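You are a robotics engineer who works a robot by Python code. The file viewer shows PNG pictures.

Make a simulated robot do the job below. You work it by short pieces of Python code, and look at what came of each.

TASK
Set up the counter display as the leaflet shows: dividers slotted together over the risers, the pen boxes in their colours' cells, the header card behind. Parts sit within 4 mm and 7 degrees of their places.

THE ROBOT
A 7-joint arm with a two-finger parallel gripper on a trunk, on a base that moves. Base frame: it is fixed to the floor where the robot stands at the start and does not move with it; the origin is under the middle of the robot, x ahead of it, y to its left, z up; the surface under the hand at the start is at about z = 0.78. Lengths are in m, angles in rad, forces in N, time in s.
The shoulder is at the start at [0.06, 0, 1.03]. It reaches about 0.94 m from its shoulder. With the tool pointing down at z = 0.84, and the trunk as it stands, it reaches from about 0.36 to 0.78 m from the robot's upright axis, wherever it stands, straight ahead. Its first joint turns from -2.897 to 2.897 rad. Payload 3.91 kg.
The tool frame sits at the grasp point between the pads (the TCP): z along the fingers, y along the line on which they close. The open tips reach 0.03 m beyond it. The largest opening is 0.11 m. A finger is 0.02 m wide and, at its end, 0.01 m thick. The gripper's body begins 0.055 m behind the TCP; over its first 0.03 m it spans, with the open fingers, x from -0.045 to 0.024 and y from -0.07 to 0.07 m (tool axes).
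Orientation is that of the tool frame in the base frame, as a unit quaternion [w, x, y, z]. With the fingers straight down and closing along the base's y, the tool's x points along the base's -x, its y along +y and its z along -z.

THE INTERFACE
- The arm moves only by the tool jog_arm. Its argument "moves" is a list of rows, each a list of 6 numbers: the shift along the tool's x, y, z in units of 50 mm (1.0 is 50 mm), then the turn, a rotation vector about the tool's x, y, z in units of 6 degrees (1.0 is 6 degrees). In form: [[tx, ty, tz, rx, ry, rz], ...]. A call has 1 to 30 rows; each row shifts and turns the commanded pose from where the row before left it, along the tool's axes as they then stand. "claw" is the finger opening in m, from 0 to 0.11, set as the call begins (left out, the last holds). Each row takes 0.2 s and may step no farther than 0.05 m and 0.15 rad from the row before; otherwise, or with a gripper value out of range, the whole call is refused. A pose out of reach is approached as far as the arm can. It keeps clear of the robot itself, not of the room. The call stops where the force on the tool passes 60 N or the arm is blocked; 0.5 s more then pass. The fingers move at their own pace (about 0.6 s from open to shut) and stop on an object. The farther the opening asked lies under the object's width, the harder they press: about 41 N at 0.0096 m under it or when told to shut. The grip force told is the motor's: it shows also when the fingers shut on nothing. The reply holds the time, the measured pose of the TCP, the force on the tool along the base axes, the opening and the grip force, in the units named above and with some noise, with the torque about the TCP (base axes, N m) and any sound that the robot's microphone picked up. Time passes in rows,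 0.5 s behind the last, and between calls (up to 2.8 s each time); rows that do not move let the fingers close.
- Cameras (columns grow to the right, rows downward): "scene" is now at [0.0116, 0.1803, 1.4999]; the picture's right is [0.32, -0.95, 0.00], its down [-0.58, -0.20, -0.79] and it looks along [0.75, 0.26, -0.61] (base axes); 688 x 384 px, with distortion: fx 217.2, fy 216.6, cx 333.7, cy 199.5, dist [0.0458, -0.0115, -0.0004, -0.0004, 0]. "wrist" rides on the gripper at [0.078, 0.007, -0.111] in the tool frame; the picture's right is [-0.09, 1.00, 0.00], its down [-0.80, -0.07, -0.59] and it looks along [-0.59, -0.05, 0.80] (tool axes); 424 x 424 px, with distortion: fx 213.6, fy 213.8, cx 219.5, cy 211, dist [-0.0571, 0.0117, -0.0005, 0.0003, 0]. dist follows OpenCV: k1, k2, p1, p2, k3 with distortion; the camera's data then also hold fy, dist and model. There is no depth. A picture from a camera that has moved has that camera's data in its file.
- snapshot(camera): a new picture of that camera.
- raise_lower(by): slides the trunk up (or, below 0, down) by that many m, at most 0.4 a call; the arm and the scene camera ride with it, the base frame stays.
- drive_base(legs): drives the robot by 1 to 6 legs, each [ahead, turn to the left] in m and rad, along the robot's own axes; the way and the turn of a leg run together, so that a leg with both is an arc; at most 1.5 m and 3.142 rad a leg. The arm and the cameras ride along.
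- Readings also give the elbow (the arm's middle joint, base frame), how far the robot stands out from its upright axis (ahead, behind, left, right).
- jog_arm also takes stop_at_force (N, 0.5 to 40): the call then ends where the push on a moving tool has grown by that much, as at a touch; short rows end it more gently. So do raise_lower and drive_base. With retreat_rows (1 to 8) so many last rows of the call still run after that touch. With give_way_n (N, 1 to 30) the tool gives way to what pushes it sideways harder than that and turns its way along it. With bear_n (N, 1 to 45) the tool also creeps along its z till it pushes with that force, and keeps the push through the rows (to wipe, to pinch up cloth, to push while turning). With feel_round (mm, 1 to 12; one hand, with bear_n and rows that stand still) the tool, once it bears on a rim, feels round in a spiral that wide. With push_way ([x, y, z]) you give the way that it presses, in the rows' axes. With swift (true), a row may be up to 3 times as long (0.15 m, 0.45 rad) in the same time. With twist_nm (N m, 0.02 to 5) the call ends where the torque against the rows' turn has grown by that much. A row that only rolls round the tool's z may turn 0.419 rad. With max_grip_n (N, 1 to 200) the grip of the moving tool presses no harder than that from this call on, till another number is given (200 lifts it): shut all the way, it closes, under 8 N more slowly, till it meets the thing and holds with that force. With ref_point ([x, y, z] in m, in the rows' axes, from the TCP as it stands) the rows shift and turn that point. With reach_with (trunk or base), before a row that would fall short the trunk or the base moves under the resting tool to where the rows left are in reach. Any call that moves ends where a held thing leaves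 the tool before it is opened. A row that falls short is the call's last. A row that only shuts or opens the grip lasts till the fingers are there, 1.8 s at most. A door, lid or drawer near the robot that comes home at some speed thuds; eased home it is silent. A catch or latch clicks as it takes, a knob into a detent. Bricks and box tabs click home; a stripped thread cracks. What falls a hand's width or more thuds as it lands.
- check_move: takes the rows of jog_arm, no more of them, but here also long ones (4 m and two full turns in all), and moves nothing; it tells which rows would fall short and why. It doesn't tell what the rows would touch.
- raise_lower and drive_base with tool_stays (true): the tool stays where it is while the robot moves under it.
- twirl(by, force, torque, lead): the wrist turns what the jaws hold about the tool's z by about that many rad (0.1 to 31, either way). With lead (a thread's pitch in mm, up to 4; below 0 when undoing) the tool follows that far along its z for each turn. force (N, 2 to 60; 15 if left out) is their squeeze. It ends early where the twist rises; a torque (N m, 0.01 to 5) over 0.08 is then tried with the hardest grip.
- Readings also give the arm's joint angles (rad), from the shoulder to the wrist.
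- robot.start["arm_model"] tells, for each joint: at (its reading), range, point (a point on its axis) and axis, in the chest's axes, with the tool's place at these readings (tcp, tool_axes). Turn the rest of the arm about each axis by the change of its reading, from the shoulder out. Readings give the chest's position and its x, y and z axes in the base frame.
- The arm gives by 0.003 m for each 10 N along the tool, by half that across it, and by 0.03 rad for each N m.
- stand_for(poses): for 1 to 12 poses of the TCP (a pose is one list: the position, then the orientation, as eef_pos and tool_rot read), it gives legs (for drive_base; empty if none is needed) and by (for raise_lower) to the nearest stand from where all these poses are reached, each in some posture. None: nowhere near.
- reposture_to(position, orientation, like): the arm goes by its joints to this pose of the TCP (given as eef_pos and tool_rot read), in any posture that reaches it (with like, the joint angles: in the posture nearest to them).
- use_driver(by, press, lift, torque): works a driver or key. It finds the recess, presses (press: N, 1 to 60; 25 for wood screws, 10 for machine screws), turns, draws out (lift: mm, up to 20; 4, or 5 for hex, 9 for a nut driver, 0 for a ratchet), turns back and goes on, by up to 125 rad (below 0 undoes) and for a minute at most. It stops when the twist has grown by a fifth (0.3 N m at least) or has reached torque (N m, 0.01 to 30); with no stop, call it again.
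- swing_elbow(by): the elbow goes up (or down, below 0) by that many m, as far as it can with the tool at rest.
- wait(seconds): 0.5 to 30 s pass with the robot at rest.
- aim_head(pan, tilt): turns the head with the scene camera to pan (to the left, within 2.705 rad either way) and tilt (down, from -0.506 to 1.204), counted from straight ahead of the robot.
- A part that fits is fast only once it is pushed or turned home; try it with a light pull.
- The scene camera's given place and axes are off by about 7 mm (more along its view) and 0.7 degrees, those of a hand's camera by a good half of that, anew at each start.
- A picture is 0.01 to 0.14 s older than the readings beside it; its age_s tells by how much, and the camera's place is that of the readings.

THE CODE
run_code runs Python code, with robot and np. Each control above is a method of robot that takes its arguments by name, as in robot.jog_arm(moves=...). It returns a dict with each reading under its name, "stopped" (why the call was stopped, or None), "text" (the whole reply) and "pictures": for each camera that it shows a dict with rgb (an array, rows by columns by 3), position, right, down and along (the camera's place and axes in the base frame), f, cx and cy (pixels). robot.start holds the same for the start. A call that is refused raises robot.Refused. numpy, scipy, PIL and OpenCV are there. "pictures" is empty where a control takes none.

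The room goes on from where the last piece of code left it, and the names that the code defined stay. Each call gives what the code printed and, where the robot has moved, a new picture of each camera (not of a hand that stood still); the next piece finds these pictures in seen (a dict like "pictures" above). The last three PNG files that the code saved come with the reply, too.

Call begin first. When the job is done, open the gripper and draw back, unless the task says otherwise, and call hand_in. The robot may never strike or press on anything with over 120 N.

Request:
begin()

```text
The code runs in /workdir/runs/start0.
t: 0.0
eef_pos: [0.4107, 0.1319, 1.1493]
tool_rot: [0.0, 0.0, 1.0, 0.0]
ft_force: [-0.2, 0.4, 0.7]
ft_torque: [0.02, -0.02, 0.0]
finger_gap: 0.1102
gripper_force: 0.0
joint angles: [-0.244, -0.026, 0.115, 1.866, 0.003, 1.302, 0.358]
elbow: [0.0854, 0.0113, 1.4139]
trunk travel left (down, up): [-0.475, 0.135]
robot x, y, heading: [-0.0, -0.0012, 0.006]
stands out: [0.461, 0.25, 0.268, 0.258]
chest position: [0.0003, -0.001, 1.0301]
chest axes: [[1.0, 0.0, 0.0], [0.0, 1.0, -0.0001], [0.0, 0.0001, 1.0]]
head pan, tilt: [0.33, 0.654]
at 0 s; pictures: scene, wrist
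```

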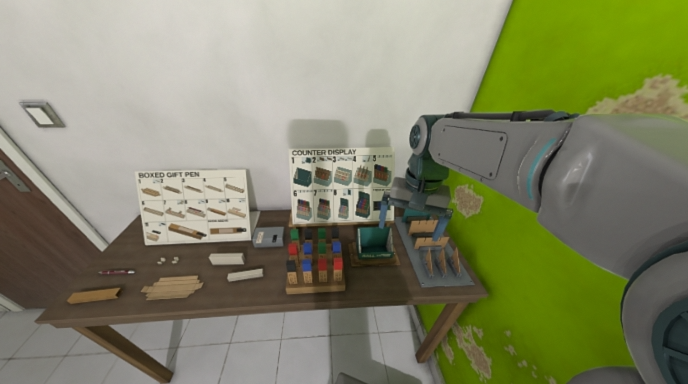

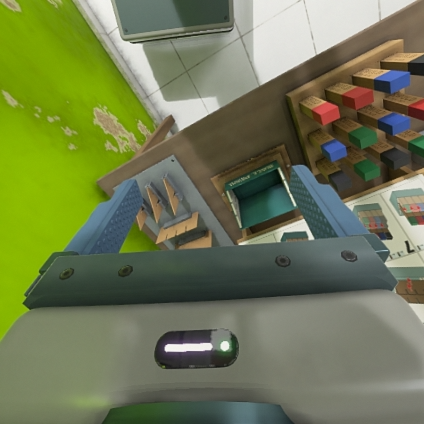

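```python
import numpy as np, cv2
from PIL import Image
print(robot.start.keys())
for k,v in robot.start.items():
    if k!='pictures': print(k,v)
P=robot.start['pictures']
for c in P:
    print(c,{k:v for k,v in P[c].items() if k!='rgb'})
im=Image.fromarray(P['scene']['rgb']).crop((270,135,490,305)).resize((1320,1020),Image.LANCZOS); im.save('a.png')
im=Image.fromarray(P['wrist']['rgb']).resize((1272,1272),Image.LANCZOS); im.save('b.png')
```

```text
dict_keys(['stopped', 'text', 't', 'eef_pos', 'tool_rot', 'ft_force', 'ft_torque', 'finger_gap', 'gripper_force', 'joint angles', 'elbow', 'trunk travel left (down, up)', 'robot x, y, heading', 'stands out', 'chest position', 'chest axes', 'head pan, tilt', 'pictures', 'arm_model'])
stopped None
text t: 0.0
eef_pos: [0.4107, 0.1319, 1.1493]
tool_rot: [0.0, 0.0, 1.0, 0.0]
ft_force: [-0.2, 0.4, 0.7]
ft_torque: [0.02, -0.02, 0.0]
finger_gap: 0.1102
gripper_force: 0.0
joint angles: [-0.244, -0.026, 0.115, 1.866, 0.003, 1.302, 0.358]
elbow: [0.0854, 0.0113, 1.4139]
trunk travel left (down, up): [-0.475, 0.135]
robot x, y, heading: [-0.0, -0.0012, 0.006]
stands out: [0.461, 0.25, 0.268, 0.258]
chest position: [0.0003, -0.001, 1.0301]
chest axes: [[1.0, 0.0, 0.0], [0.0, 1.0, -0.0001], [0.0, 0.0001, 1.0]]
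head pan, tilt: [0.33, 0.654]
t 0.0
eef_pos [0.4107, 0.1319, 1.1493]
tool_rot [0.0, 0.0, 1.0, 0.0]
ft_force [-0.2, 0.4, 0.7]
ft_torque [0.02, -0.02, 0.0]
finger_gap 0.1102
gripper_force 0.0
joint angles [-0.244, -0.026, 0.115, 1.866, 0.003, 1.302, 0.358]
elbow [0.0854, 0.0113, 1.4139]
trunk travel left (down, up) [-0.475, 0.135]
robot x, y, heading [-0.0, -0.0012, 0.006]
stands out [0.461, 0.25, 0.268, 0.258]
chest position [0.0003, -0.001, 1.0301]
chest axes [[1.0, 0.0, 0.0], [0.0, 1.0, -0.0001], [0.0, 0.0001, 1.0]]
head pan, tilt [0.33, 0.654]
arm_model {'at': [-0.24365, -0.02688, 0.11502, 1.86646, 0.00314, 1.30202, 0.35779], 'range': [[-2.86234, 2.86234], [-1.46608, 2.05949], [-2.56563, 2.56563], [0.03491, 2.56563], [-2.86234, 2.86234], [-2.00713, 2.00713], [-3.00197, 3.00197]], 'point': [[0.06, -0.0001, -0.1599], [0.06, -0.0001, 0.0001], [0.057, -0.0009, 0.114], [0.0854, 0.0106, 0.3809], [0.1959, 0.0521, 0.3876], [0.4108, 0.1324, 0.3244], [0.4108, 0.1325, 0.2544]], 'axis': [[0.0, 0.0001, -1.0], [-0.2413, 0.9705, 0.0001], [-0.0262, -0.0066, 0.9996], [-0.351, 0.9364, -0.003], [0.903, 0.3377, -0.2656], [-0.3502, 0.9367, 0.0], [-0.0001, 0.0, -1.0]], 'slides': [False, False, False, False, False, False, False], 'tcp': [0.4108, 0.1325, 0.1194], 'tool_axes': [[-1.0, 0.0, 0.0001], [0.0, 1.0, 0.0], [-0.0001, 0.0, -1.0]]}
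scene {'position': array([0.0116, 0.1803, 1.4999]), 'right': array([ 3.245e-01, -9.459e-01,  1.000e-04]), 'down': array([-0.5764, -0.1978, -0.7928]), 'along': array([ 0.7499,  0.2572, -0.6094]), 'f': 217.2, 'cx': 333.7, 'cy': 199.5, 'fy': 216.6, 'dist': array([ 0.0458, -0.0115, -0.0004, -0.0004,  0.    ]), 'model': 'radial', 'age_s': 0.104}
wrist {'position': array([0.3315, 0.1402, 1.2608]), 'right': array([ 0.0875,  0.9961, -0.    ]), 'down': array([ 0.8005, -0.0704,  0.5951]), 'along': array([ 0.5928, -0.0521, -0.8036]), 'f': 213.6, 'cx': 219.5, 'cy': 211.0, 'fy': 213.8, 'dist': array([-0.0571,  0.0117, -0.0005,  0.0003,  0.    ]), 'model': 'radial', 'age_s': 0.109}
at 0 s; pictures: a.png, b.png
```

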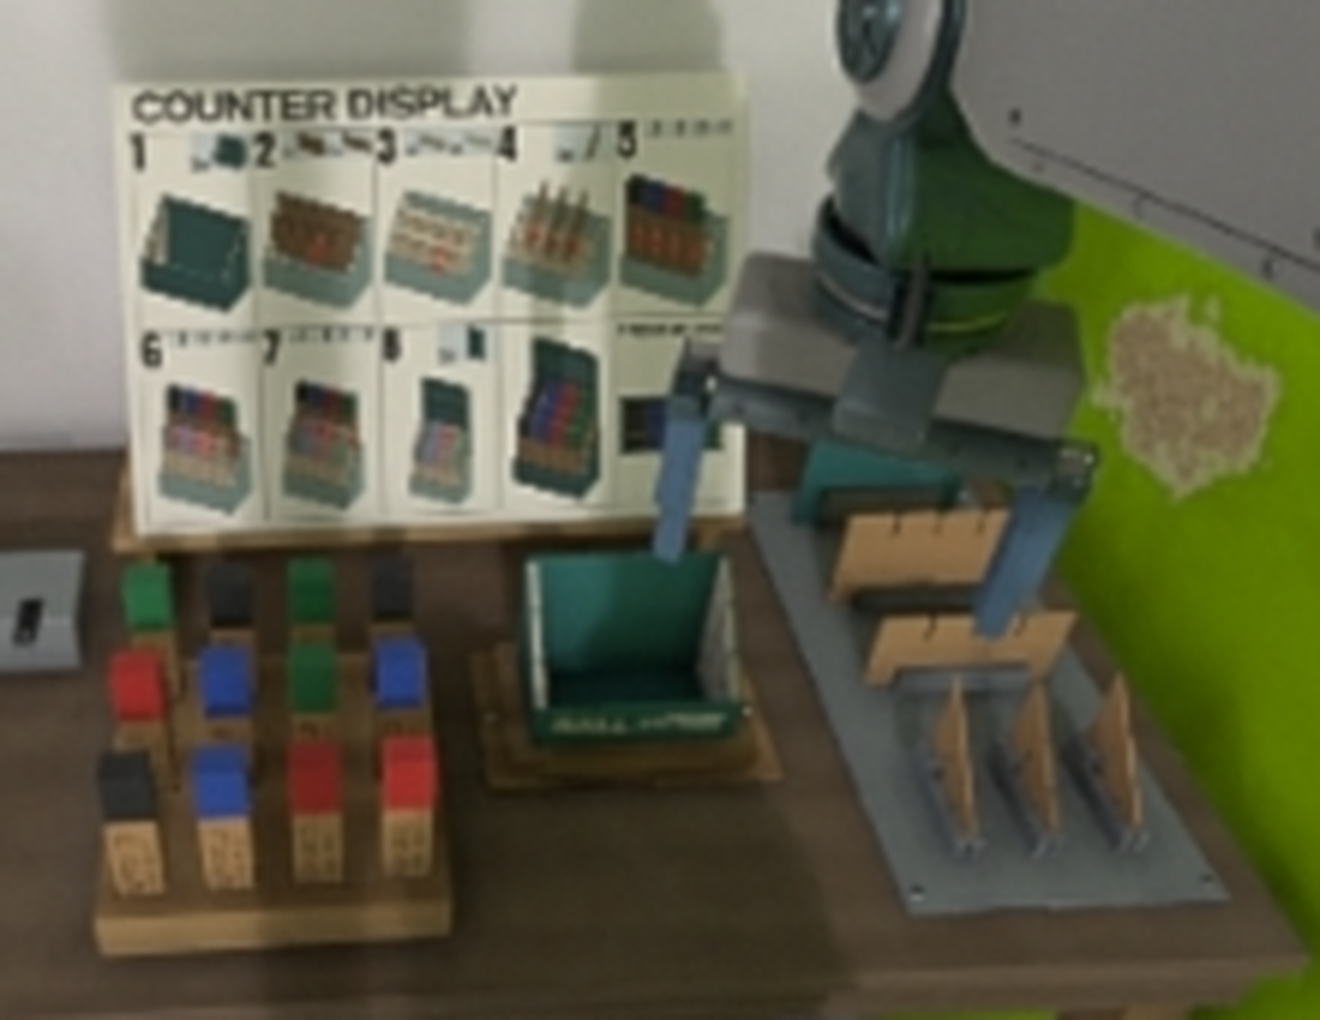

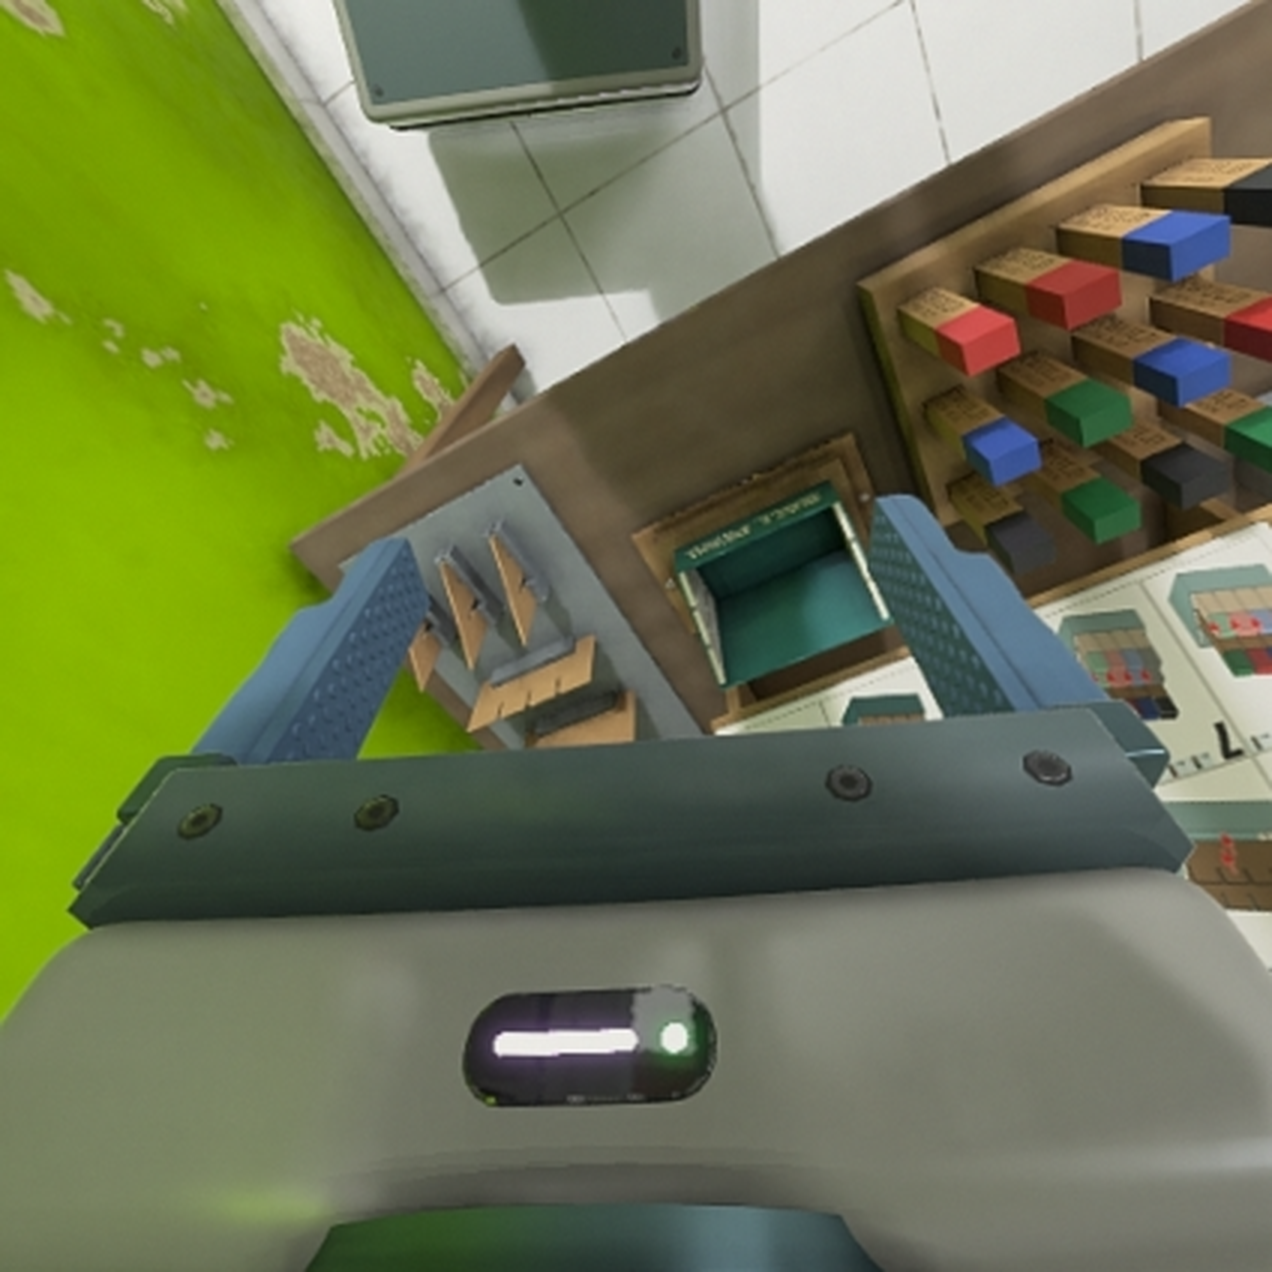

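```python
from scipy.spatial.transform import Rotation as Rot
import time, pickle
def K_of(p): return np.array([[p['f'],0,p['cx']],[0,p.get('fy',p['f']),p['cy']],[0,0,1.]])
def Rc(p):
    M=np.stack([p['right'],p['down'],p['along']],1); u,s,vt=np.linalg.svd(M); return u@vt
def ray(p,uv):
    n=cv2.undistortPointsIter(np.array(uv,float).reshape(-1,1,2),K_of(p),np.array(p['dist'],float),None,None,(3,50,1e-9)).reshape(-1,2)
    d=np.c_[n,np.ones(len(n))]@Rc(p).T
    return d/np.linalg.norm(d,axis=1,keepdims=True)
def onz(p,uv,z):
    d=ray(p,uv); o=np.array(p['position']); t=(z-o[2])/d[:,2]
    return o+d*t[:,None]
def proj(p,X):
    X=np.atleast_2d(np.array(X,float)); c=(X-p['position'])@Rc(p)
    uv,_=cv2.projectPoints(c,np.zeros(3),np.zeros(3),K_of(p),np.array(p['dist'],float))
    return uv.reshape(-1,2)
def tri(obs):
    A=np.zeros((3,3));b=np.zeros(3)
    for p,uv in obs:
        d=ray(p,uv)[0];M=np.eye(3)-np.outer(d,d);A+=M;b+=M@p['position']
    X=np.linalg.solve(A,b)
    return X,[np.round(proj(p,X)[0]-uv,1) for p,uv in obs]
np.set_printoptions(precision=4,suppress=True,linewidth=160)
S=P['scene'];W=P['wrist']
def sc(u,v): return (270+u/6-0.5+1/12,135+v/6-0.5+1/12)
def wr(u,v): return (u/3-1/3,v/3-1/3)
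print('table corner',tri([(S,sc(1310,955)),(W,wr(292,545))]))
print('plate corner',tri([(S,sc(910,912)),(W,wr(520,463))]))
print('tray front top R',tri([(S,sc(740,708)),(W,wr(678,572))]))
print('tray front top L',tri([(S,sc(533,712)),(W,wr(838,500))]))
print('tray back top R',tri([(S,sc(727,555)),(W,wr(725,686))]))
print('tray back top L',tri([(S,sc(528,558)),(W,wr(890,622))]))
print('red box',tri([(S,sc(410,757)),(W,wr(990,352))]))
print(onz(S,[(37,321),(487,295),sc(115,548),sc(745,540)],0.78))
```

```text
table corner (array([ 0.548 , -0.1754,  0.8079]), [array([ 0.8, -0.5]), array([ 0.8, -0.9])])
plate corner (array([0.4978, 0.0278, 0.8112]), [array([1.6, 0. ]), array([ 2.1, -0.7])])
tray front top R (array([0.5886, 0.1365, 0.8347]), [array([1.2, 0.5]), array([1.9, 0.2])])
tray front top L (array([0.5438, 0.2587, 0.8289]), [array([1.2, 1.3]), array([2.6, 1.3])])
tray back top R (array([0.6517, 0.1643, 0.9008]), [array([0.7, 0.6]), array([1.4, 0.7])])
tray back top L (array([0.613 , 0.2854, 0.8914]), [array([0.6, 1.3]), array([1.9, 1.8])])
red box (array([0.4221, 0.3046, 0.9202]), [array([0.7, 1. ]), array([2.1, 1.2])])
[[ 0.0234  1.1436  0.78  ]
 [ 0.5608 -0.1831  0.78  ]
 [ 0.6366  0.6172  0.78  ]
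 [ 0.8054  0.1534  0.78  ]]
at 0 s; pictures: none, as the robot has not moved
```

```python
print('ledge',tri([(S,sc(748,530)),(W,wr(715,726))]))
A0=0.385
def Rz(a): return Rot.from_rotvec([0,0,a]).as_matrix()
def Ry(a): return Rot.from_rotvec([0,a,0]).as_matrix()
def Rx(a): return Rot.from_rotvec([a,0,0]).as_matrix()
RT=Rz(A0)
def T2B(p): return RT@np.array(p,float)
def B2T(p): return np.array(p,float)@RT
RD=np.diag([-1.,1,-1])
def q2R(q): return Rot.from_quat([q[1],q[2],q[3],q[0]]).as_matrix()
def R2q(R):
    q=Rot.from_matrix(R).as_quat(); return [q[3],q[0],q[1],q[2]]
def ori(yaw=0,pitch=0): # yaw about vertical (table frame), pitch: tips swing toward -tool x
    return RT@Rz(yaw)@Ry(-pitch)@RD
ST={'r':robot.start}
def upd(r):
    ST['r']=r; return r
def cur():
    r=ST['r']; return np.array(r['eef_pos']),q2R(r['tool_rot'])
def rows_between(p0,R0,p1,R1,step=0.03,astep=0.1,nmin=1):
    rv=Rot.from_matrix(R0.T@R1).as_rotvec()
    n=max(nmin,int(np.ceil(max(np.linalg.norm(p1-p0)/step,np.linalg.norm(rv)/astep)-1e-9)))
    rows=[];R=R0.copy()
    for i in range(n):
        d=R.T@((p1-p0)/n)
        rows.append(list(d/0.05)+list(rv/n/np.radians(6)))
        R=R@Rot.from_rotvec(rv/n).as_matrix()
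    return [[float(x) for x in r] for r in rows]
def brief(r):
    p=np.array(r['eef_pos']);R=q2R(r['tool_rot'])
    print('t',r['t'],'T',B2T(p),'F(T)',np.round(B2T(r['ft_force']),1),'gap',r['finger_gap'],'gf',r['gripper_force'],'stop',r['stopped'],'q',r['joint angles'])
def go(p,R=None,step=0.03,astep=0.1,quiet=False,**kw):
    p0,R0=cur()
    if R is None: R=R0
    rows=rows_between(p0,R0,np.array(p,float),R,step,astep)
    for i in range(0,len(rows),30):
        r=upd(robot.jog_arm(moves=rows[i:i+30],**kw))
        if r['stopped']: print(r['text']);break
    if not quiet:
        brief(r); p1,R1=cur(); print('   err mm',np.round(B2T(p1-p)*1000,1),'deg',np.round(np.degrees(B2T(Rot.from_matrix(R1@R.T).as_rotvec())),2))
    return r
def chk(p,R):
    p0,R0=cur(); rows=rows_between(p0,R0,np.array(p,float),R,0.1,0.3)
    return robot.check_move(moves=rows)['text']
print(B2T(cur()[0]), ori(0,0.8)[:,2])
print(chk(T2B([0.56,0.12,1.08]),ori(0,0.85)))
```

```text
ledge (array([0.7545, 0.1546, 0.8364]), [array([0., 0.]), array([0., 0.])])
[ 0.4302 -0.032   1.1493] [ 0.6648  0.2694 -0.6967]
every row is in reach
at 0 s; pictures: scene, wrist
```

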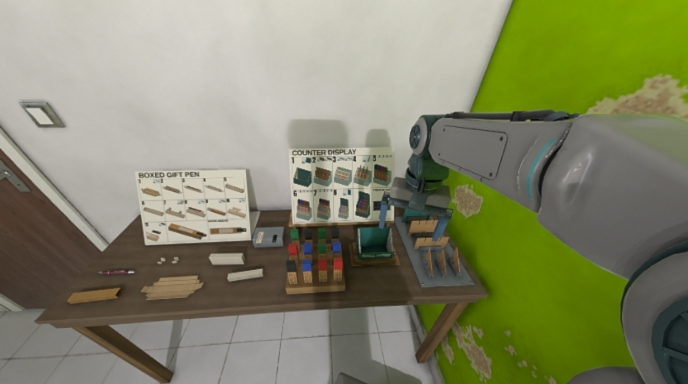

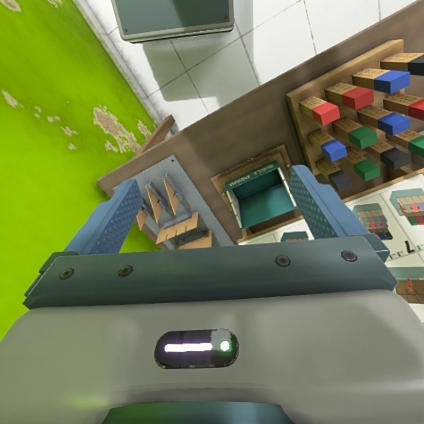

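```python
PICS={}
def snap(name=None,cam='wrist'):
    r=robot.snapshot(camera=cam); p=r['pictures'][cam]
    if 'eef_pos' in r: p['eef']=np.array(r['eef_pos']); p['R']=q2R(r['tool_rot'])
    if name: PICS[name]=p
    return p
def show(p,fn='a.png',box=None,s=3,flip=False):
    im=Image.fromarray(p['rgb'])
    if box: im=im.crop(box)
    im=im.resize((im.width*s,im.height*s),Image.BICUBIC)
    if flip: im=im.rotate(180)
    im.save(fn)
PICS['s0']=S;PICS['w0']=W
r=go(T2B([0.60,0.05,1.08]),ori(0,0.85))
print(r['text'])
p=snap('L1'); print(p.keys()); show(p,flip=True,box=(0,0,424,280))
```

```text
t 2.7 T [0.5999 0.0507 1.0797] F(T) [-0.6 -0.2 -0.4] gap 0.1102 gf 0.0 stop None q [-0.634, 0.161, -0.073, 2.07, -1.056, 0.143, 1.176]
   err mm [-0.1  0.7 -0.3] deg [ 0.03 -0.05  0.23]
t: 2.7
eef_pos: [0.5369, 0.2723, 1.0797]
tool_rot: [0.405, -0.176, 0.894, 0.08]
ft_force: [-0.5, -0.4, -0.4]
ft_torque: [-0.02, 0.0, -0.01]
finger_gap: 0.1102
gripper_force: 0.0
joint angles: [-0.634, 0.161, -0.073, 2.07, -1.056, 0.143, 1.176]
elbow: [0.1394, 0.0573, 1.4018]
joints allow a turn about the tool's z of: [4.014, -4.363]
trunk travel left (down, up): [-0.475, 0.135]
robot x, y, heading: [-0.0, -0.0012, 0.006]
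stands out: [0.589, 0.25, 0.344, 0.258]
chest position: [0.0002, -0.0008, 1.0301]
chest axes: [[1.0, 0.0, 0.0001], [0.0, 1.0, -0.0003], [-0.0001, 0.0003, 1.0]]
head pan, tilt: [0.33, 0.654]
dict_keys(['position', 'right', 'down', 'along', 'f', 'cx', 'cy', 'fy', 'dist', 'model', 'age_s', 'rgb'])
at 3 s; pictures: scene, wrist, a.png
```

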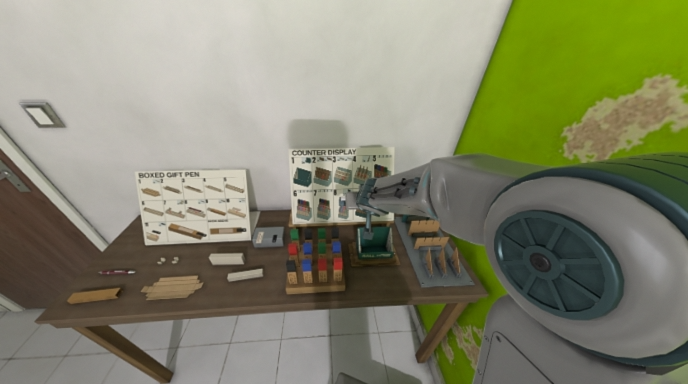

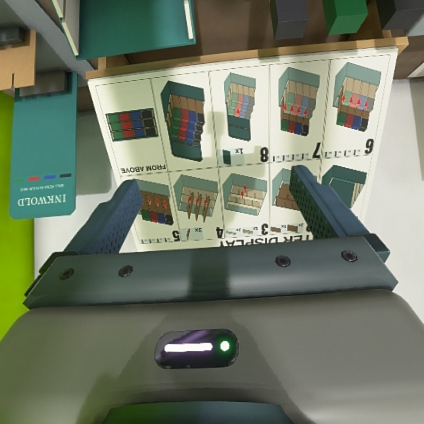

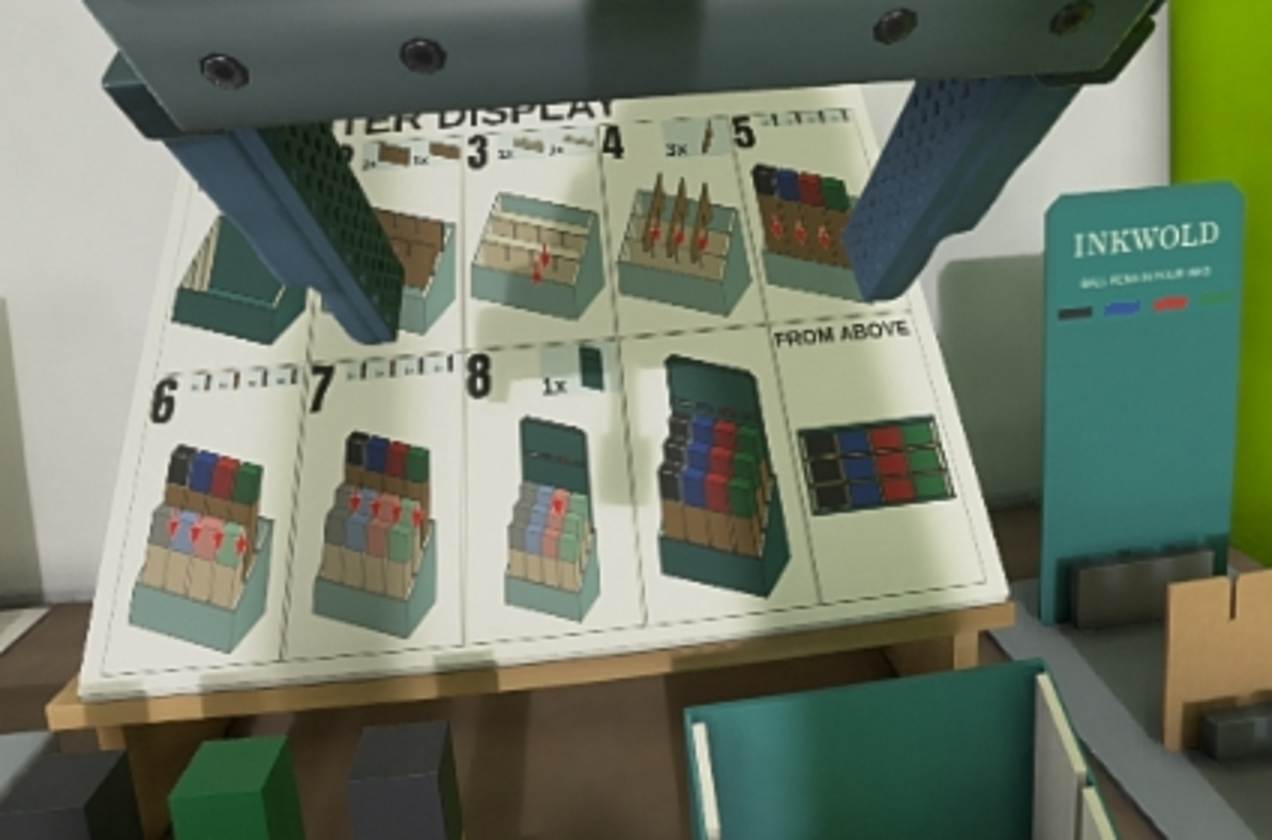

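```python
def snap(name=None,cam='wrist'):
    r=robot.snapshot(camera=cam); p=r['pictures'][cam]
    p['eef'],p['R']=cur()
    if name: PICS[name]=p
    return p
L1=PICS['L1']; L1['eef'],L1['R']=cur()
def fl(u,v,s=3,box=(0,0,424,280)): return (box[2]-(u+.5)/s-0.5, box[3]-(v+.5)/s-0.5)
for nm,a,b in [('BL',sc(137,533),fl(80,700)),('BR',sc(745,520),fl(1010,600)),('5',sc(627,143),fl(743,132)),('3',sc(387,148),fl(478,153)),('8',sc(392,347),fl(478,380)),('6',sc(152,352),fl(162,400)),('trayBL',sc(528,558),fl(686,708)),('trayBR',sc(727,555),fl(1043,660))]:
    X,e=tri([(S,a),(L1,b)]); print(nm,B2T(X),e)
show(S,'a.png',box=(120,160,300,310),s=7)
```

```text
BL [0.735  0.2979 0.8689] [array([-0.1,  1.5]), array([-2.2,  5.6])]
BR [ 0.7119 -0.1174  0.8874] [array([0.2, 0.5]), array([1.2, 1.7])]
5 [ 0.8601 -0.0441  1.099 ] [array([0.6, 0.1]), array([ 1.2, -0.1])]
3 [0.8666 0.1184 1.0968] [array([-0.1,  0. ]), array([-0.1,  0.1])]
8 [0.808 0.119 0.974] [array([-0.3,  0.2]), array([-0.7,  0.6])]
6 [0.7961 0.2821 0.9818] [array([-0.4,  0.8]), array([-1.7,  2.1])]
trayBL [0.7407 0.0238 0.8284] [array([-0.1,  0.7]), array([-0.2,  2.6])]
trayBR [ 0.6449 -0.0814  0.9216] [array([0.1, 0.7]), array([1.5, 3.2])]
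at 3 s; pictures: a.png
```

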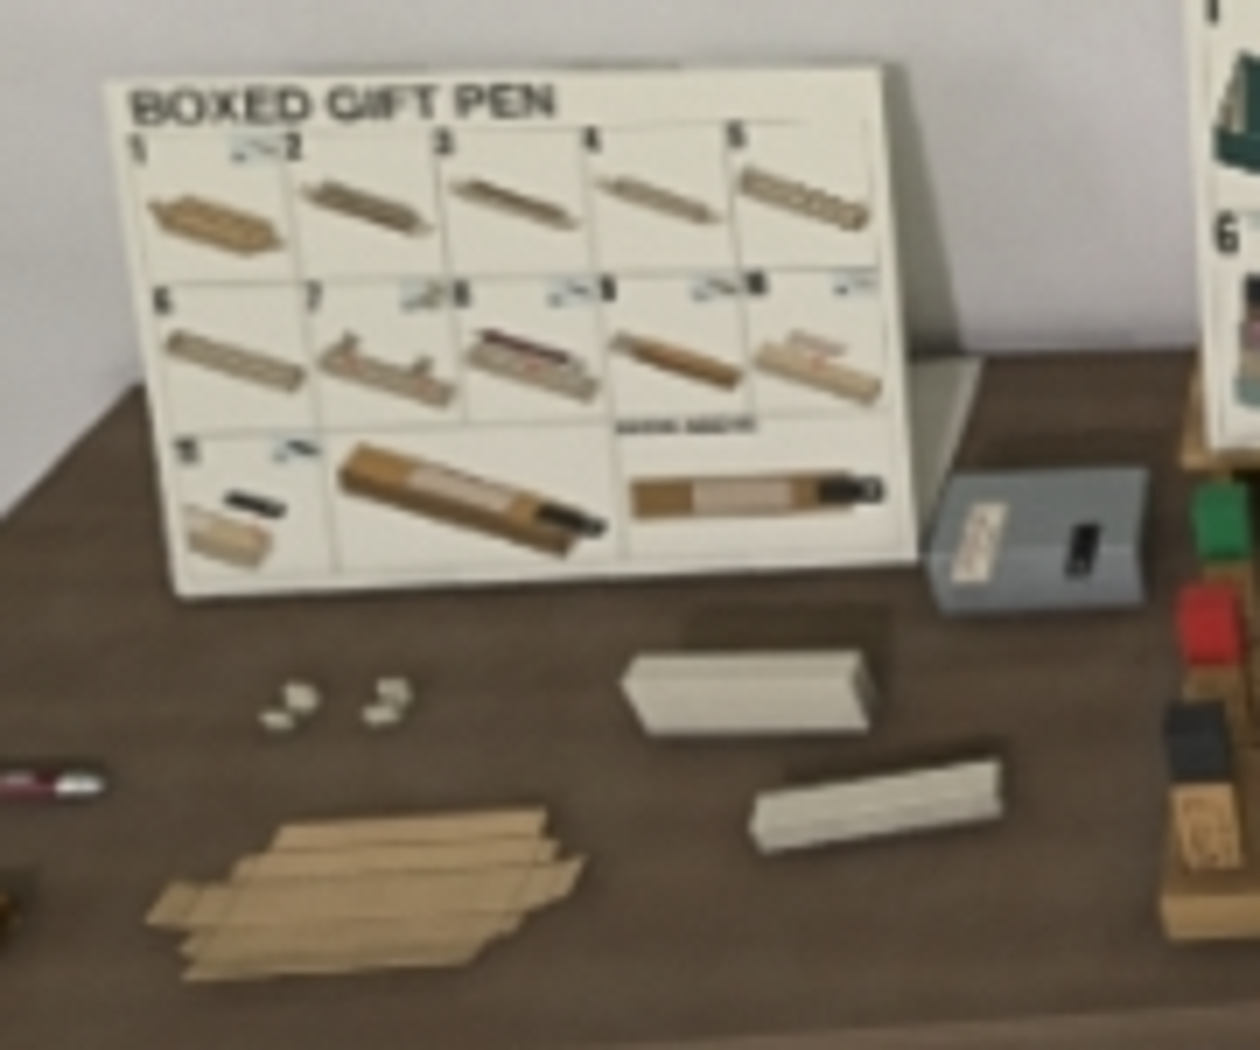

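```python
r=go(T2B([0.70,0.16,1.12]),ori(0,1.05))
r=go(T2B([0.775,0.16,1.11]),ori(0,1.05))
p=snap('L2'); show(p,'a.png',flip=True,box=(0,0,424,280))
r=go(T2B([0.775,0.04,1.11]),ori(0,1.05))
p=snap('L3'); show(p,'b.png',flip=True,box=(0,0,424,280))
```

```text
t 4.4 T [0.7012 0.1578 1.1197] F(T) [-0.2 -0.9  0.6] gap 0.1102 gf 0.0 stop None q [-0.939, 0.403, -0.237, 1.707, -1.408, 0.246, 1.655]
   err mm [ 1.2 -2.2 -0.3] deg [-0.2   0.07 -0.08]
t 5.5 T [0.7738 0.1623 1.1101] F(T) [-0.3  0.9 -0.5] gap 0.1102 gf 0.0 stop None q [-0.761, 0.579, -0.073, 1.433, -1.157, 0.274, 1.344]
   err mm [-1.2  2.3  0.1] deg [ 0.32  0.07 -0.03]
t 7.0 T [0.7773 0.0409 1.1131] F(T) [-0.1 -0.9  0.1] gap 0.1102 gf 0.0 stop None q [-0.515, 0.511, -0.019, 1.538, -1.117, 0.108, 1.178]
   err mm [2.3 0.9 3.1] deg [-0.12 -0.   -0.  ]
at 7 s; pictures: scene, wrist, a.png, b.png
```

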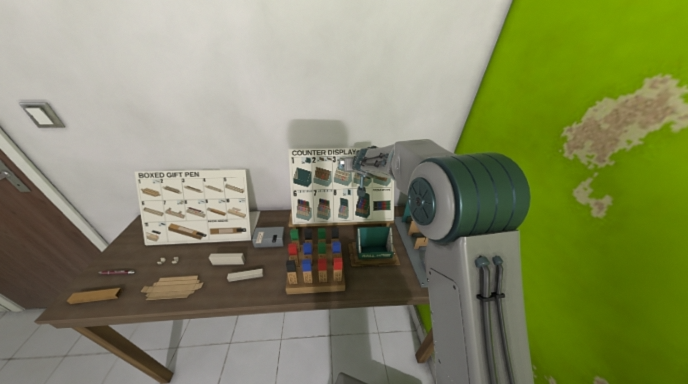

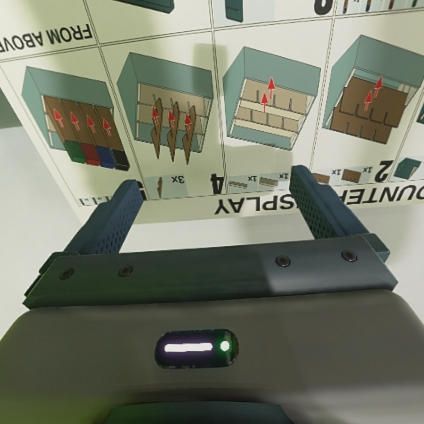

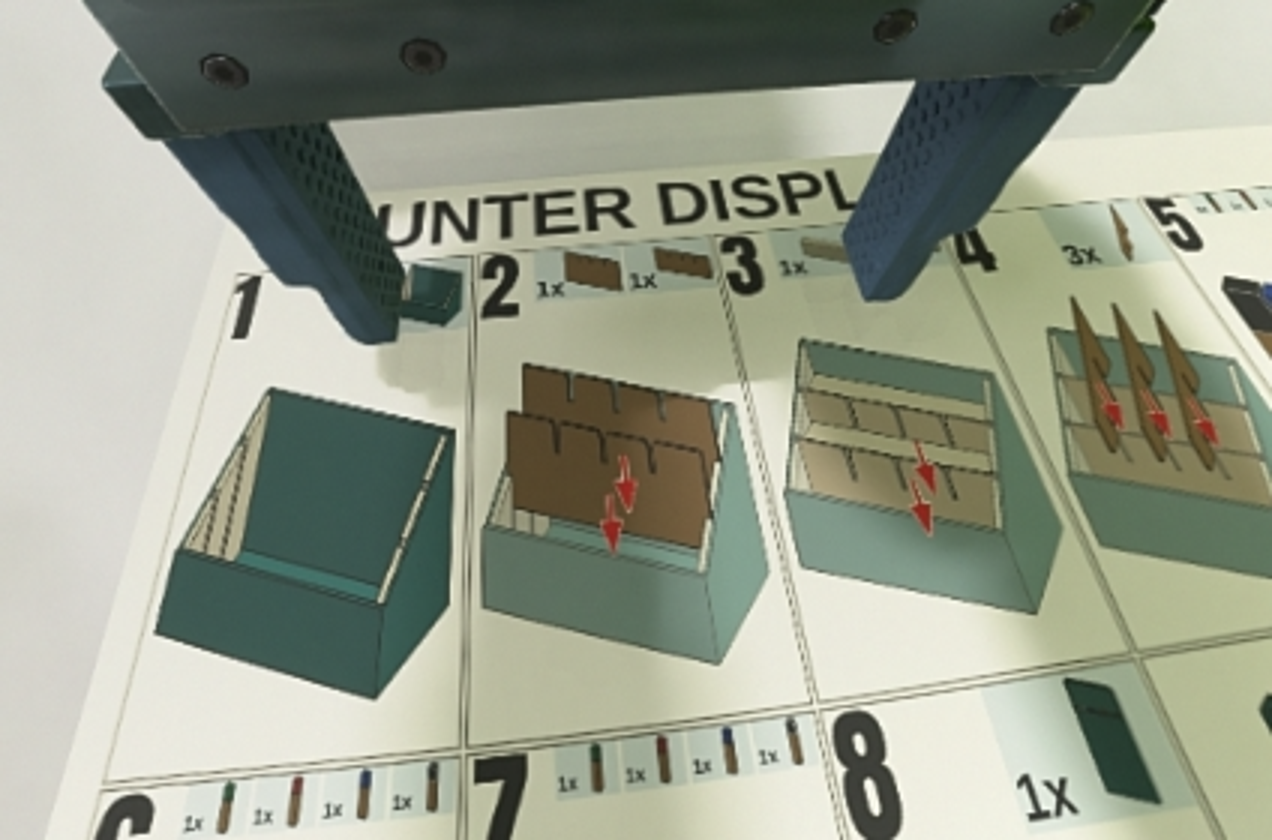

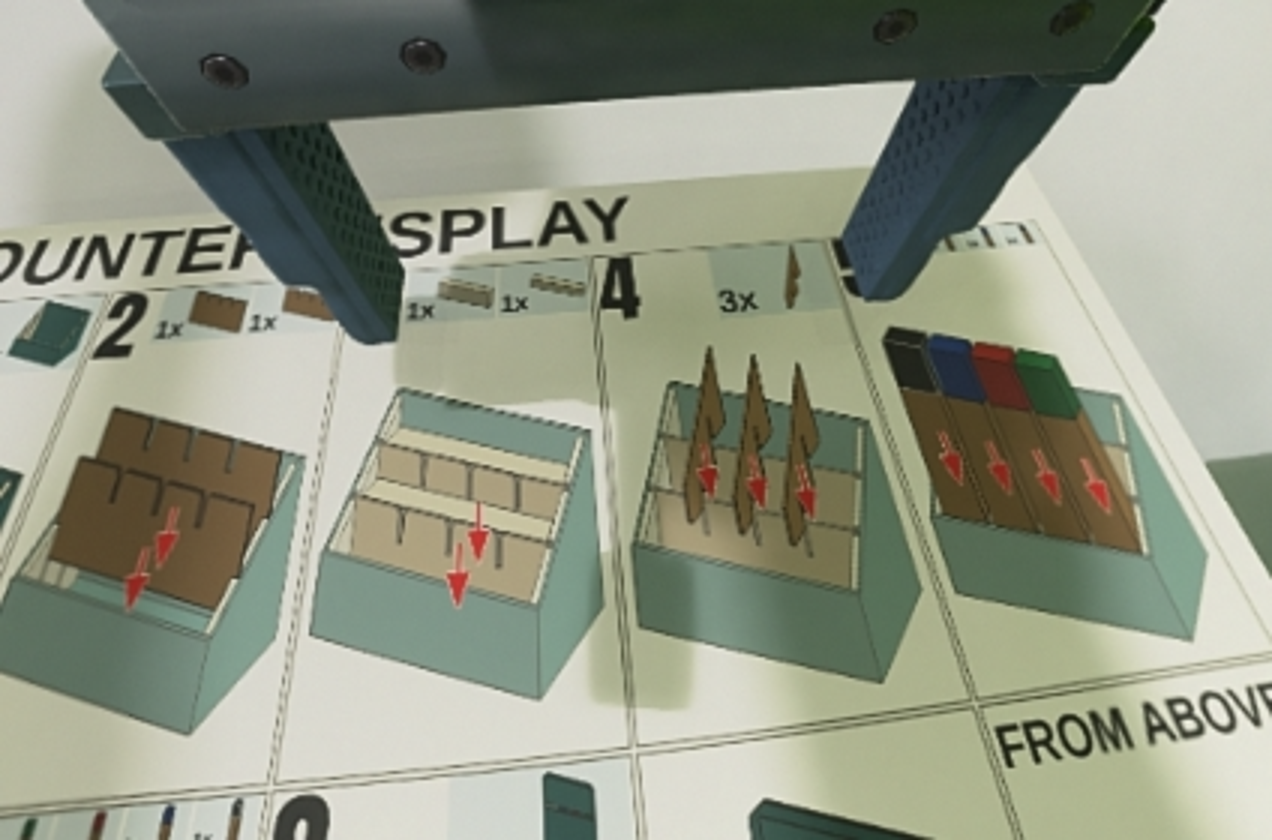

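```python
r=go(T2B([0.735,0.0,1.03]),ori(0,0.95))
p=snap('L4'); show(p,'a.png',flip=True,box=(0,0,424,280))
r=go(T2B([0.735,0.16,1.04]),ori(0,0.95))
p=snap('L5'); show(p,'b.png',flip=True,box=(0,0,424,280))
```

```text
t 8.3 T [ 0.7346 -0.0011  1.0271] F(T) [-0.4  0.6  0. ] gap 0.1102 gf 0.1 stop None q [-0.764, 0.552, -0.452, 1.758, -1.016, -0.169, 1.196]
   err mm [-0.4 -1.1 -2.9] deg [ 0.28 -0.22  0.02]
t 10.1 T [0.734  0.159  1.0398] F(T) [ 0.  -0.8 -0.3] gap 0.1102 gf 0.1 stop None q [-1.028, 0.6, -0.428, 1.618, -0.885, 0.113, 1.239]
   err mm [-1.  -1.  -0.2] deg [-0.19  0.29 -0.14]
at 10 s; pictures: scene, wrist, a.png, b.png
```

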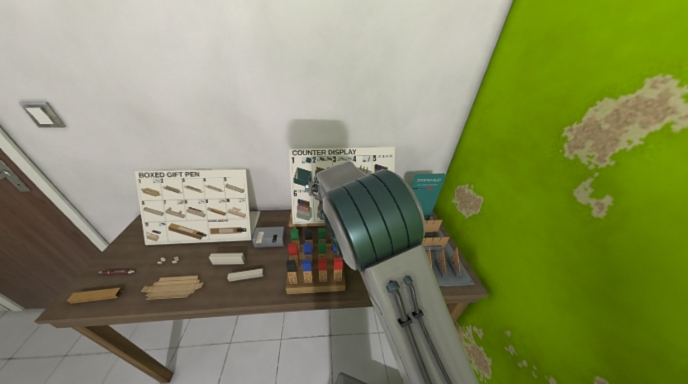

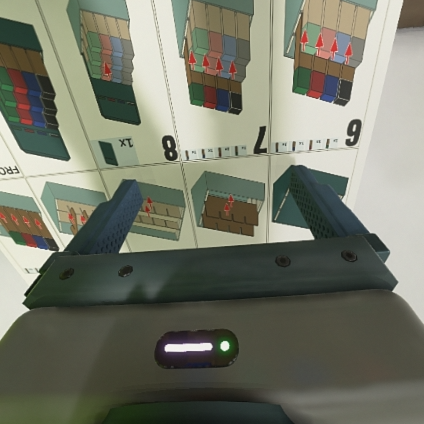

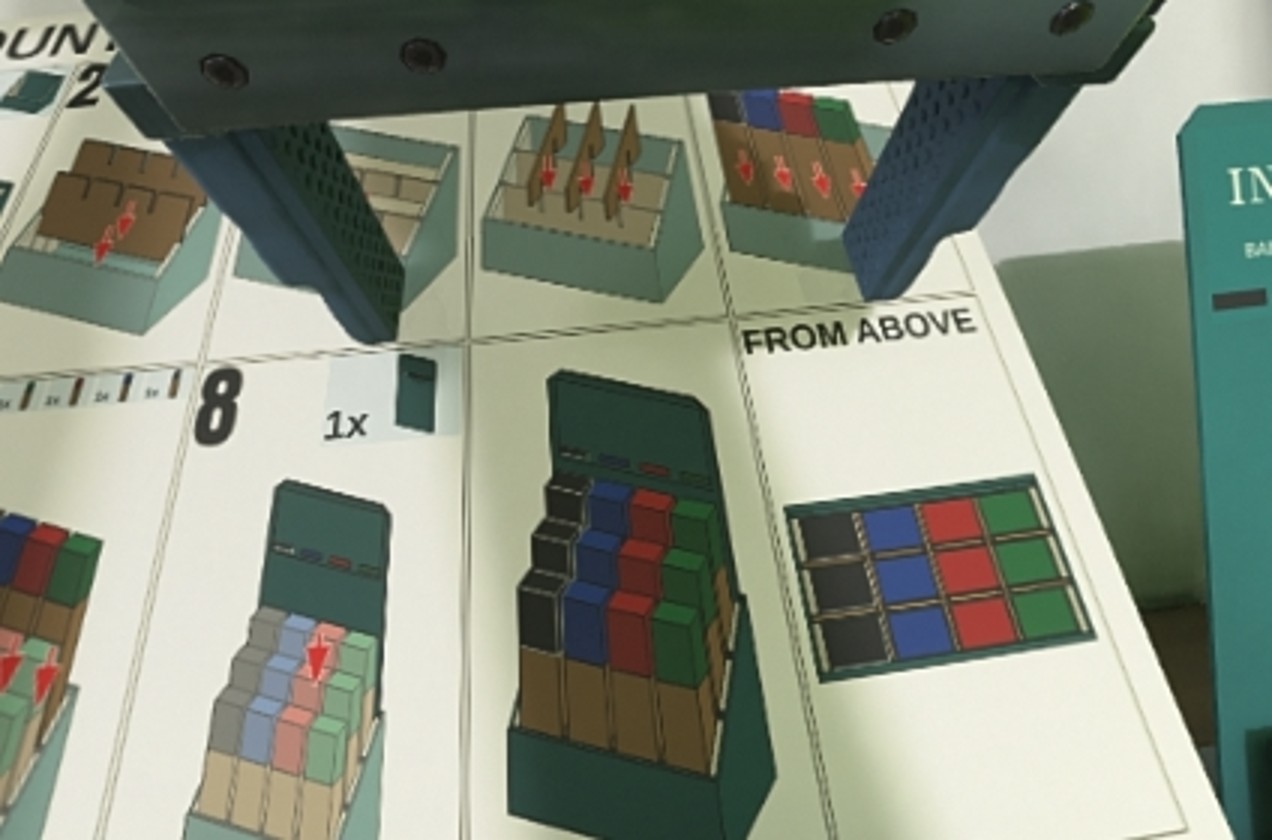

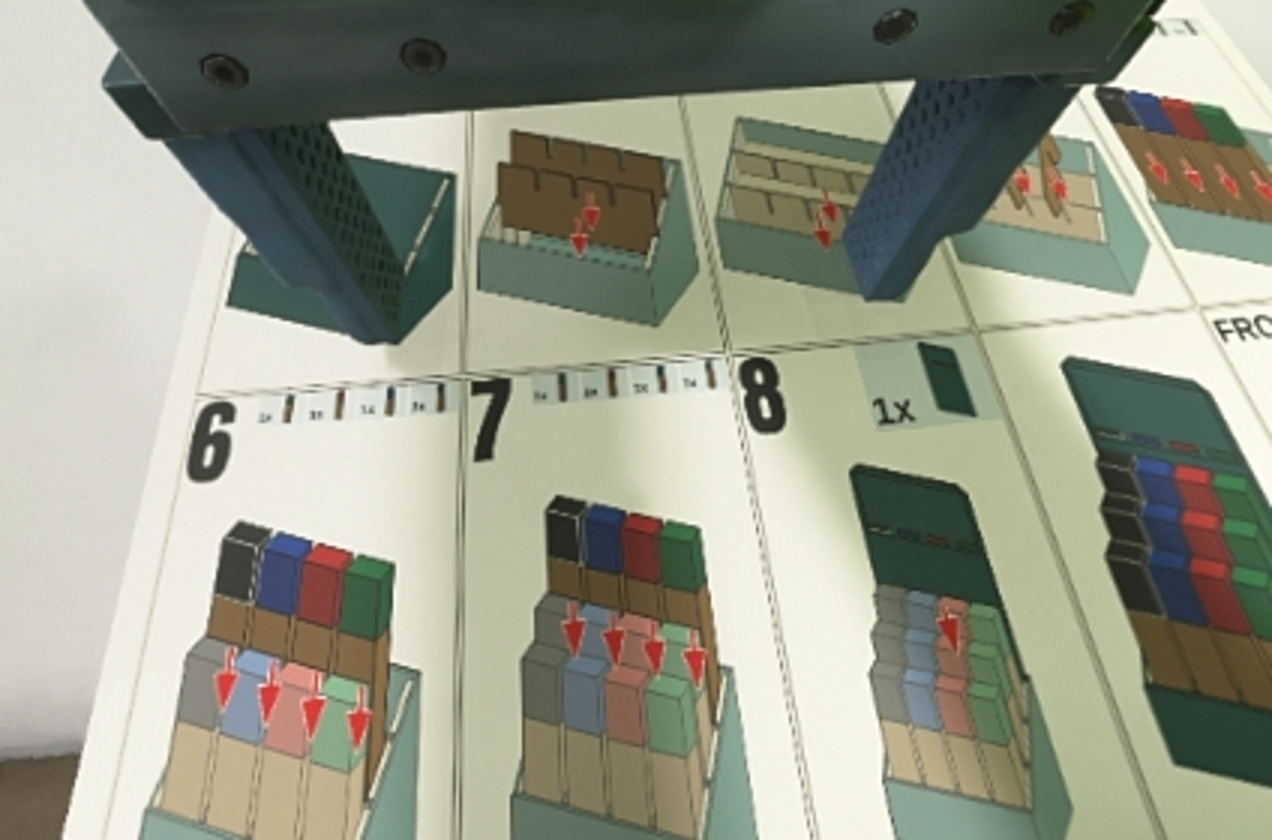

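```python
r=go(T2B([0.58,0.08,1.13]),ori(0,0.8))
r=go(T2B([0.44,0.0,1.15]),ori(0,0))
for z in (0.15,0.25,0.3): print('base corners',onz(W,[wr(375,125),wr(700,90)],z))
print('wall foot',B2T(onz(W,[wr(230,0),wr(330,130),wr(440,320)],0)))
print('table edge',B2T(onz(S,[(37,321),(487,295)],0.78)), B2T(onz(W,[wr(292,545),wr(760,270),wr(1260,5)],0.78)))
print('risers',B2T(onz(S,[(210,256),(243,255),(228,276),(262,271)],0.81)))
for i in range(5):
    r=upd(robot.wait(seconds=0.5)); print(r['eef_pos'],r['tool_rot'],r['ft_force'],r['ft_torque'])
```

```text
t 11.9 T [0.5793 0.0811 1.1297] F(T) [-0.2 -1.2 -0.9] gap 0.1102 gf 0.0 stop None q [-0.747, 0.07, -0.099, 1.993, -0.557, 0.344, 0.719]
   err mm [-0.7  1.1 -0.3] deg [0.08 0.01 0.25]
t 14.0 T [ 0.4407 -0.0004  1.1513] F(T) [-0.2  0.5 -0.8] gap 0.1102 gf 0.1 stop None q [-0.579, -0.003, -0.14, 1.836, 0.002, 1.306, 0.058]
   err mm [ 0.7 -0.4  1.3] deg [ 0.09 -0.13  0.09]
base corners [[ 0.2372 -0.2502  0.15  ]
 [ 0.243   0.2029  0.15  ]]
base corners [[ 0.2457 -0.2151  0.25  ]
 [ 0.2509  0.1973  0.25  ]]
base corners [[ 0.2499 -0.1975  0.3   ]
 [ 0.2549  0.1944  0.3   ]]
wall foot [[-0.1234 -0.455   0.    ]
 [ 0.0647 -0.4331  0.    ]
 [ 0.3757 -0.4521  0.    ]]
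table edge [[ 0.4512  1.0511  0.78  ]
 [ 0.451  -0.3803  0.78  ]] [[ 0.4479 -0.3954  0.78  ]
 [ 0.4391  0.0401  0.78  ]
 [ 0.4392  0.3443  0.78  ]]
risers [[0.6434 0.608  0.81  ]
 [0.64   0.4843 0.81  ]
 [0.5505 0.511  0.81  ]
 [0.5631 0.3963 0.81  ]]
[0.4086, 0.165, 1.1515] [0.001, -0.189, 0.982, 0.001] [0.2, 1.0, -0.1] [0.0, -0.01, 0.01]
[0.4086, 0.165, 1.1515] [0.001, -0.189, 0.982, 0.001] [-0.3, -0.1, -0.4] [0.02, -0.02, -0.01]
[0.4086, 0.165, 1.1515] [0.001, -0.189, 0.982, 0.001] [0.1, -0.2, -0.6] [0.0, -0.03, -0.01]
[0.4086, 0.165, 1.1515] [0.001, -0.189, 0.982, 0.001] [-0.4, 0.2, -0.5] [0.03, -0.03, 0.03]
[0.4086, 0.165, 1.1515] [0.001, -0.189, 0.982, 0.001] [0.5, -0.5, 0.4] [0.01, -0.03, -0.01]
at 17 s; pictures: scene, wrist
```

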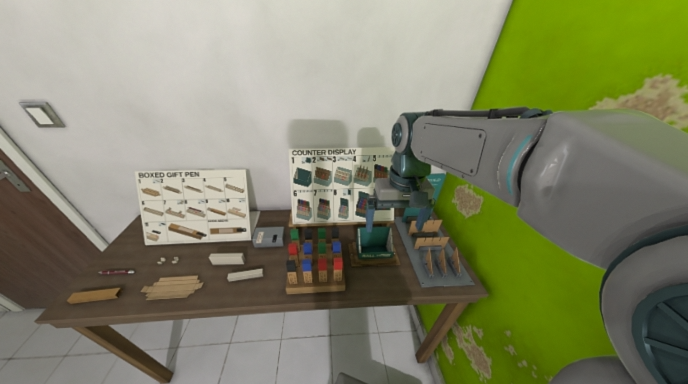

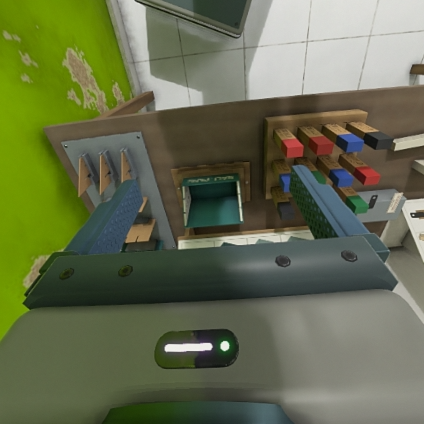

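```python
PICS['w1']=seen['wrist']; PICS['w1']['eef'],PICS['w1']['R']=cur()
r=upd(robot.drive_base(legs=[[0,A0+0.42],[0.13,0],[0,-0.42]]))
print(r['text']); print(B2T(r['chest position']))
r=upd(robot.aim_head(pan=0.0,tilt=0.85))
```

```text
t: 21.5
eef_pos: [0.4003, 0.4009, 1.1505]
tool_rot: [0.001, -0.383, 0.924, 0.002]
ft_force: [-0.3, 0.0, -0.3]
ft_torque: [-0.02, 0.02, 0.02]
finger_gap: 0.1102
gripper_force: 0.0
joint angles: [-0.579, -0.003, -0.138, 1.836, 0.0, 1.306, 0.058]
elbow: [0.1689, 0.146, 1.4098]
trunk travel left (down, up): [-0.475, 0.135]
robot x, y, heading: [0.0857, 0.0932, 0.399]
stands out: [0.46, 0.255, 0.268, 0.258]
chest position: [0.0878, 0.0919, 1.0297]
chest axes: [[0.9214, 0.3887, 0.0], [-0.3887, 0.9214, -0.0001], [-0.0001, 0.0001, 1.0]]
head pan, tilt: [0.33, 0.654]
[0.1159 0.0522 1.0297]
at 23 s; pictures: scene, wrist
```

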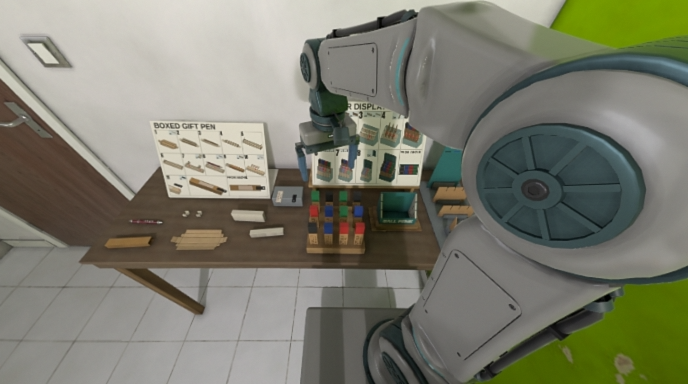

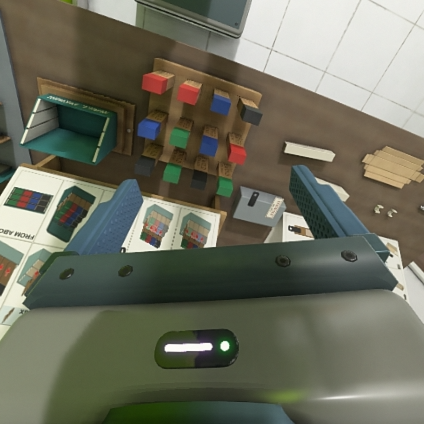

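```python
CMD={'p':None,'R':None}
def sync():
    CMD['p'],CMD['R']=cur()
sync()
def go(p,R=None,step=0.03,astep=0.1,quiet=False,pad=1,**kw):
    p=np.array(p,float); p0,R0=CMD['p'],CMD['R']
    if R is None: R=R0
    rows=rows_between(p0,R0,p,R,step,astep)+[[0.]*6]*pad
    for i in range(0,len(rows),30):
        r=upd(robot.jog_arm(moves=rows[i:i+30],**kw))
        if r['stopped']: break
    if r['stopped']: sync()
    else: CMD['p'],CMD['R']=p,R
    if not quiet:
        brief(r); p1,R1=cur(); print('   err mm',np.round(B2T(p1-p)*1000,1),'deg',np.round(np.degrees(B2T(Rot.from_matrix(R1@R.T).as_rotvec())),2))
        if 'sound' in r['text'] or 'heard' in r['text'] or 'short' in r['text']: print(r['text'])
    return r
def goT(p,yaw=None,pitch=0,**kw):
    return go(T2B(p),None if yaw is None else ori(yaw,pitch),**kw)
def look(name):
    upd(robot.wait(seconds=0.5)); return snap(name)
goT([0.58,-0.04,1.05],0)
goT([0.64,-0.04,0.97],0)
p=look('t1'); show(p,'a.png',flip=True,box=(0,0,424,280))
goT([0.60,-0.04,0.95],0,-0.25)
p=look('t2'); show(p,'b.png',flip=True,box=(0,0,424,280))
```

```text
t 25.2 T [ 0.5807 -0.0379  1.0505] F(T) [ 0.4 -0.2  0.8] gap 0.1102 gf 0.1 stop None q [-0.171, 0.168, -0.454, 1.95, 0.089, 1.045, -0.309]
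   err mm [0.7 2.1 0.5] deg [ 0.25  0.07 -0.05]
t 26.6 T [ 0.6403 -0.0397  0.9706] F(T) [ 0.6 -0.8 -0.6] gap 0.1102 gf 0.0 stop None q [-0.113, 0.412, -0.403, 1.869, 0.206, 0.902, -0.375]
   err mm [0.3 0.3 0.6] deg [ 0.25  0.07 -0.05]
t 28.2 T [ 0.5997 -0.0381  0.9501] F(T) [-0.9  0.8  0.4] gap 0.1102 gf 0.0 stop None q [-0.148, 0.482, -0.45, 1.864, 0.157, 1.084, -0.358]
   err mm [-0.3  1.9  0.1] deg [-0.07 -0.26  0.03]
at 29 s; pictures: scene, wrist, a.png, b.png
```

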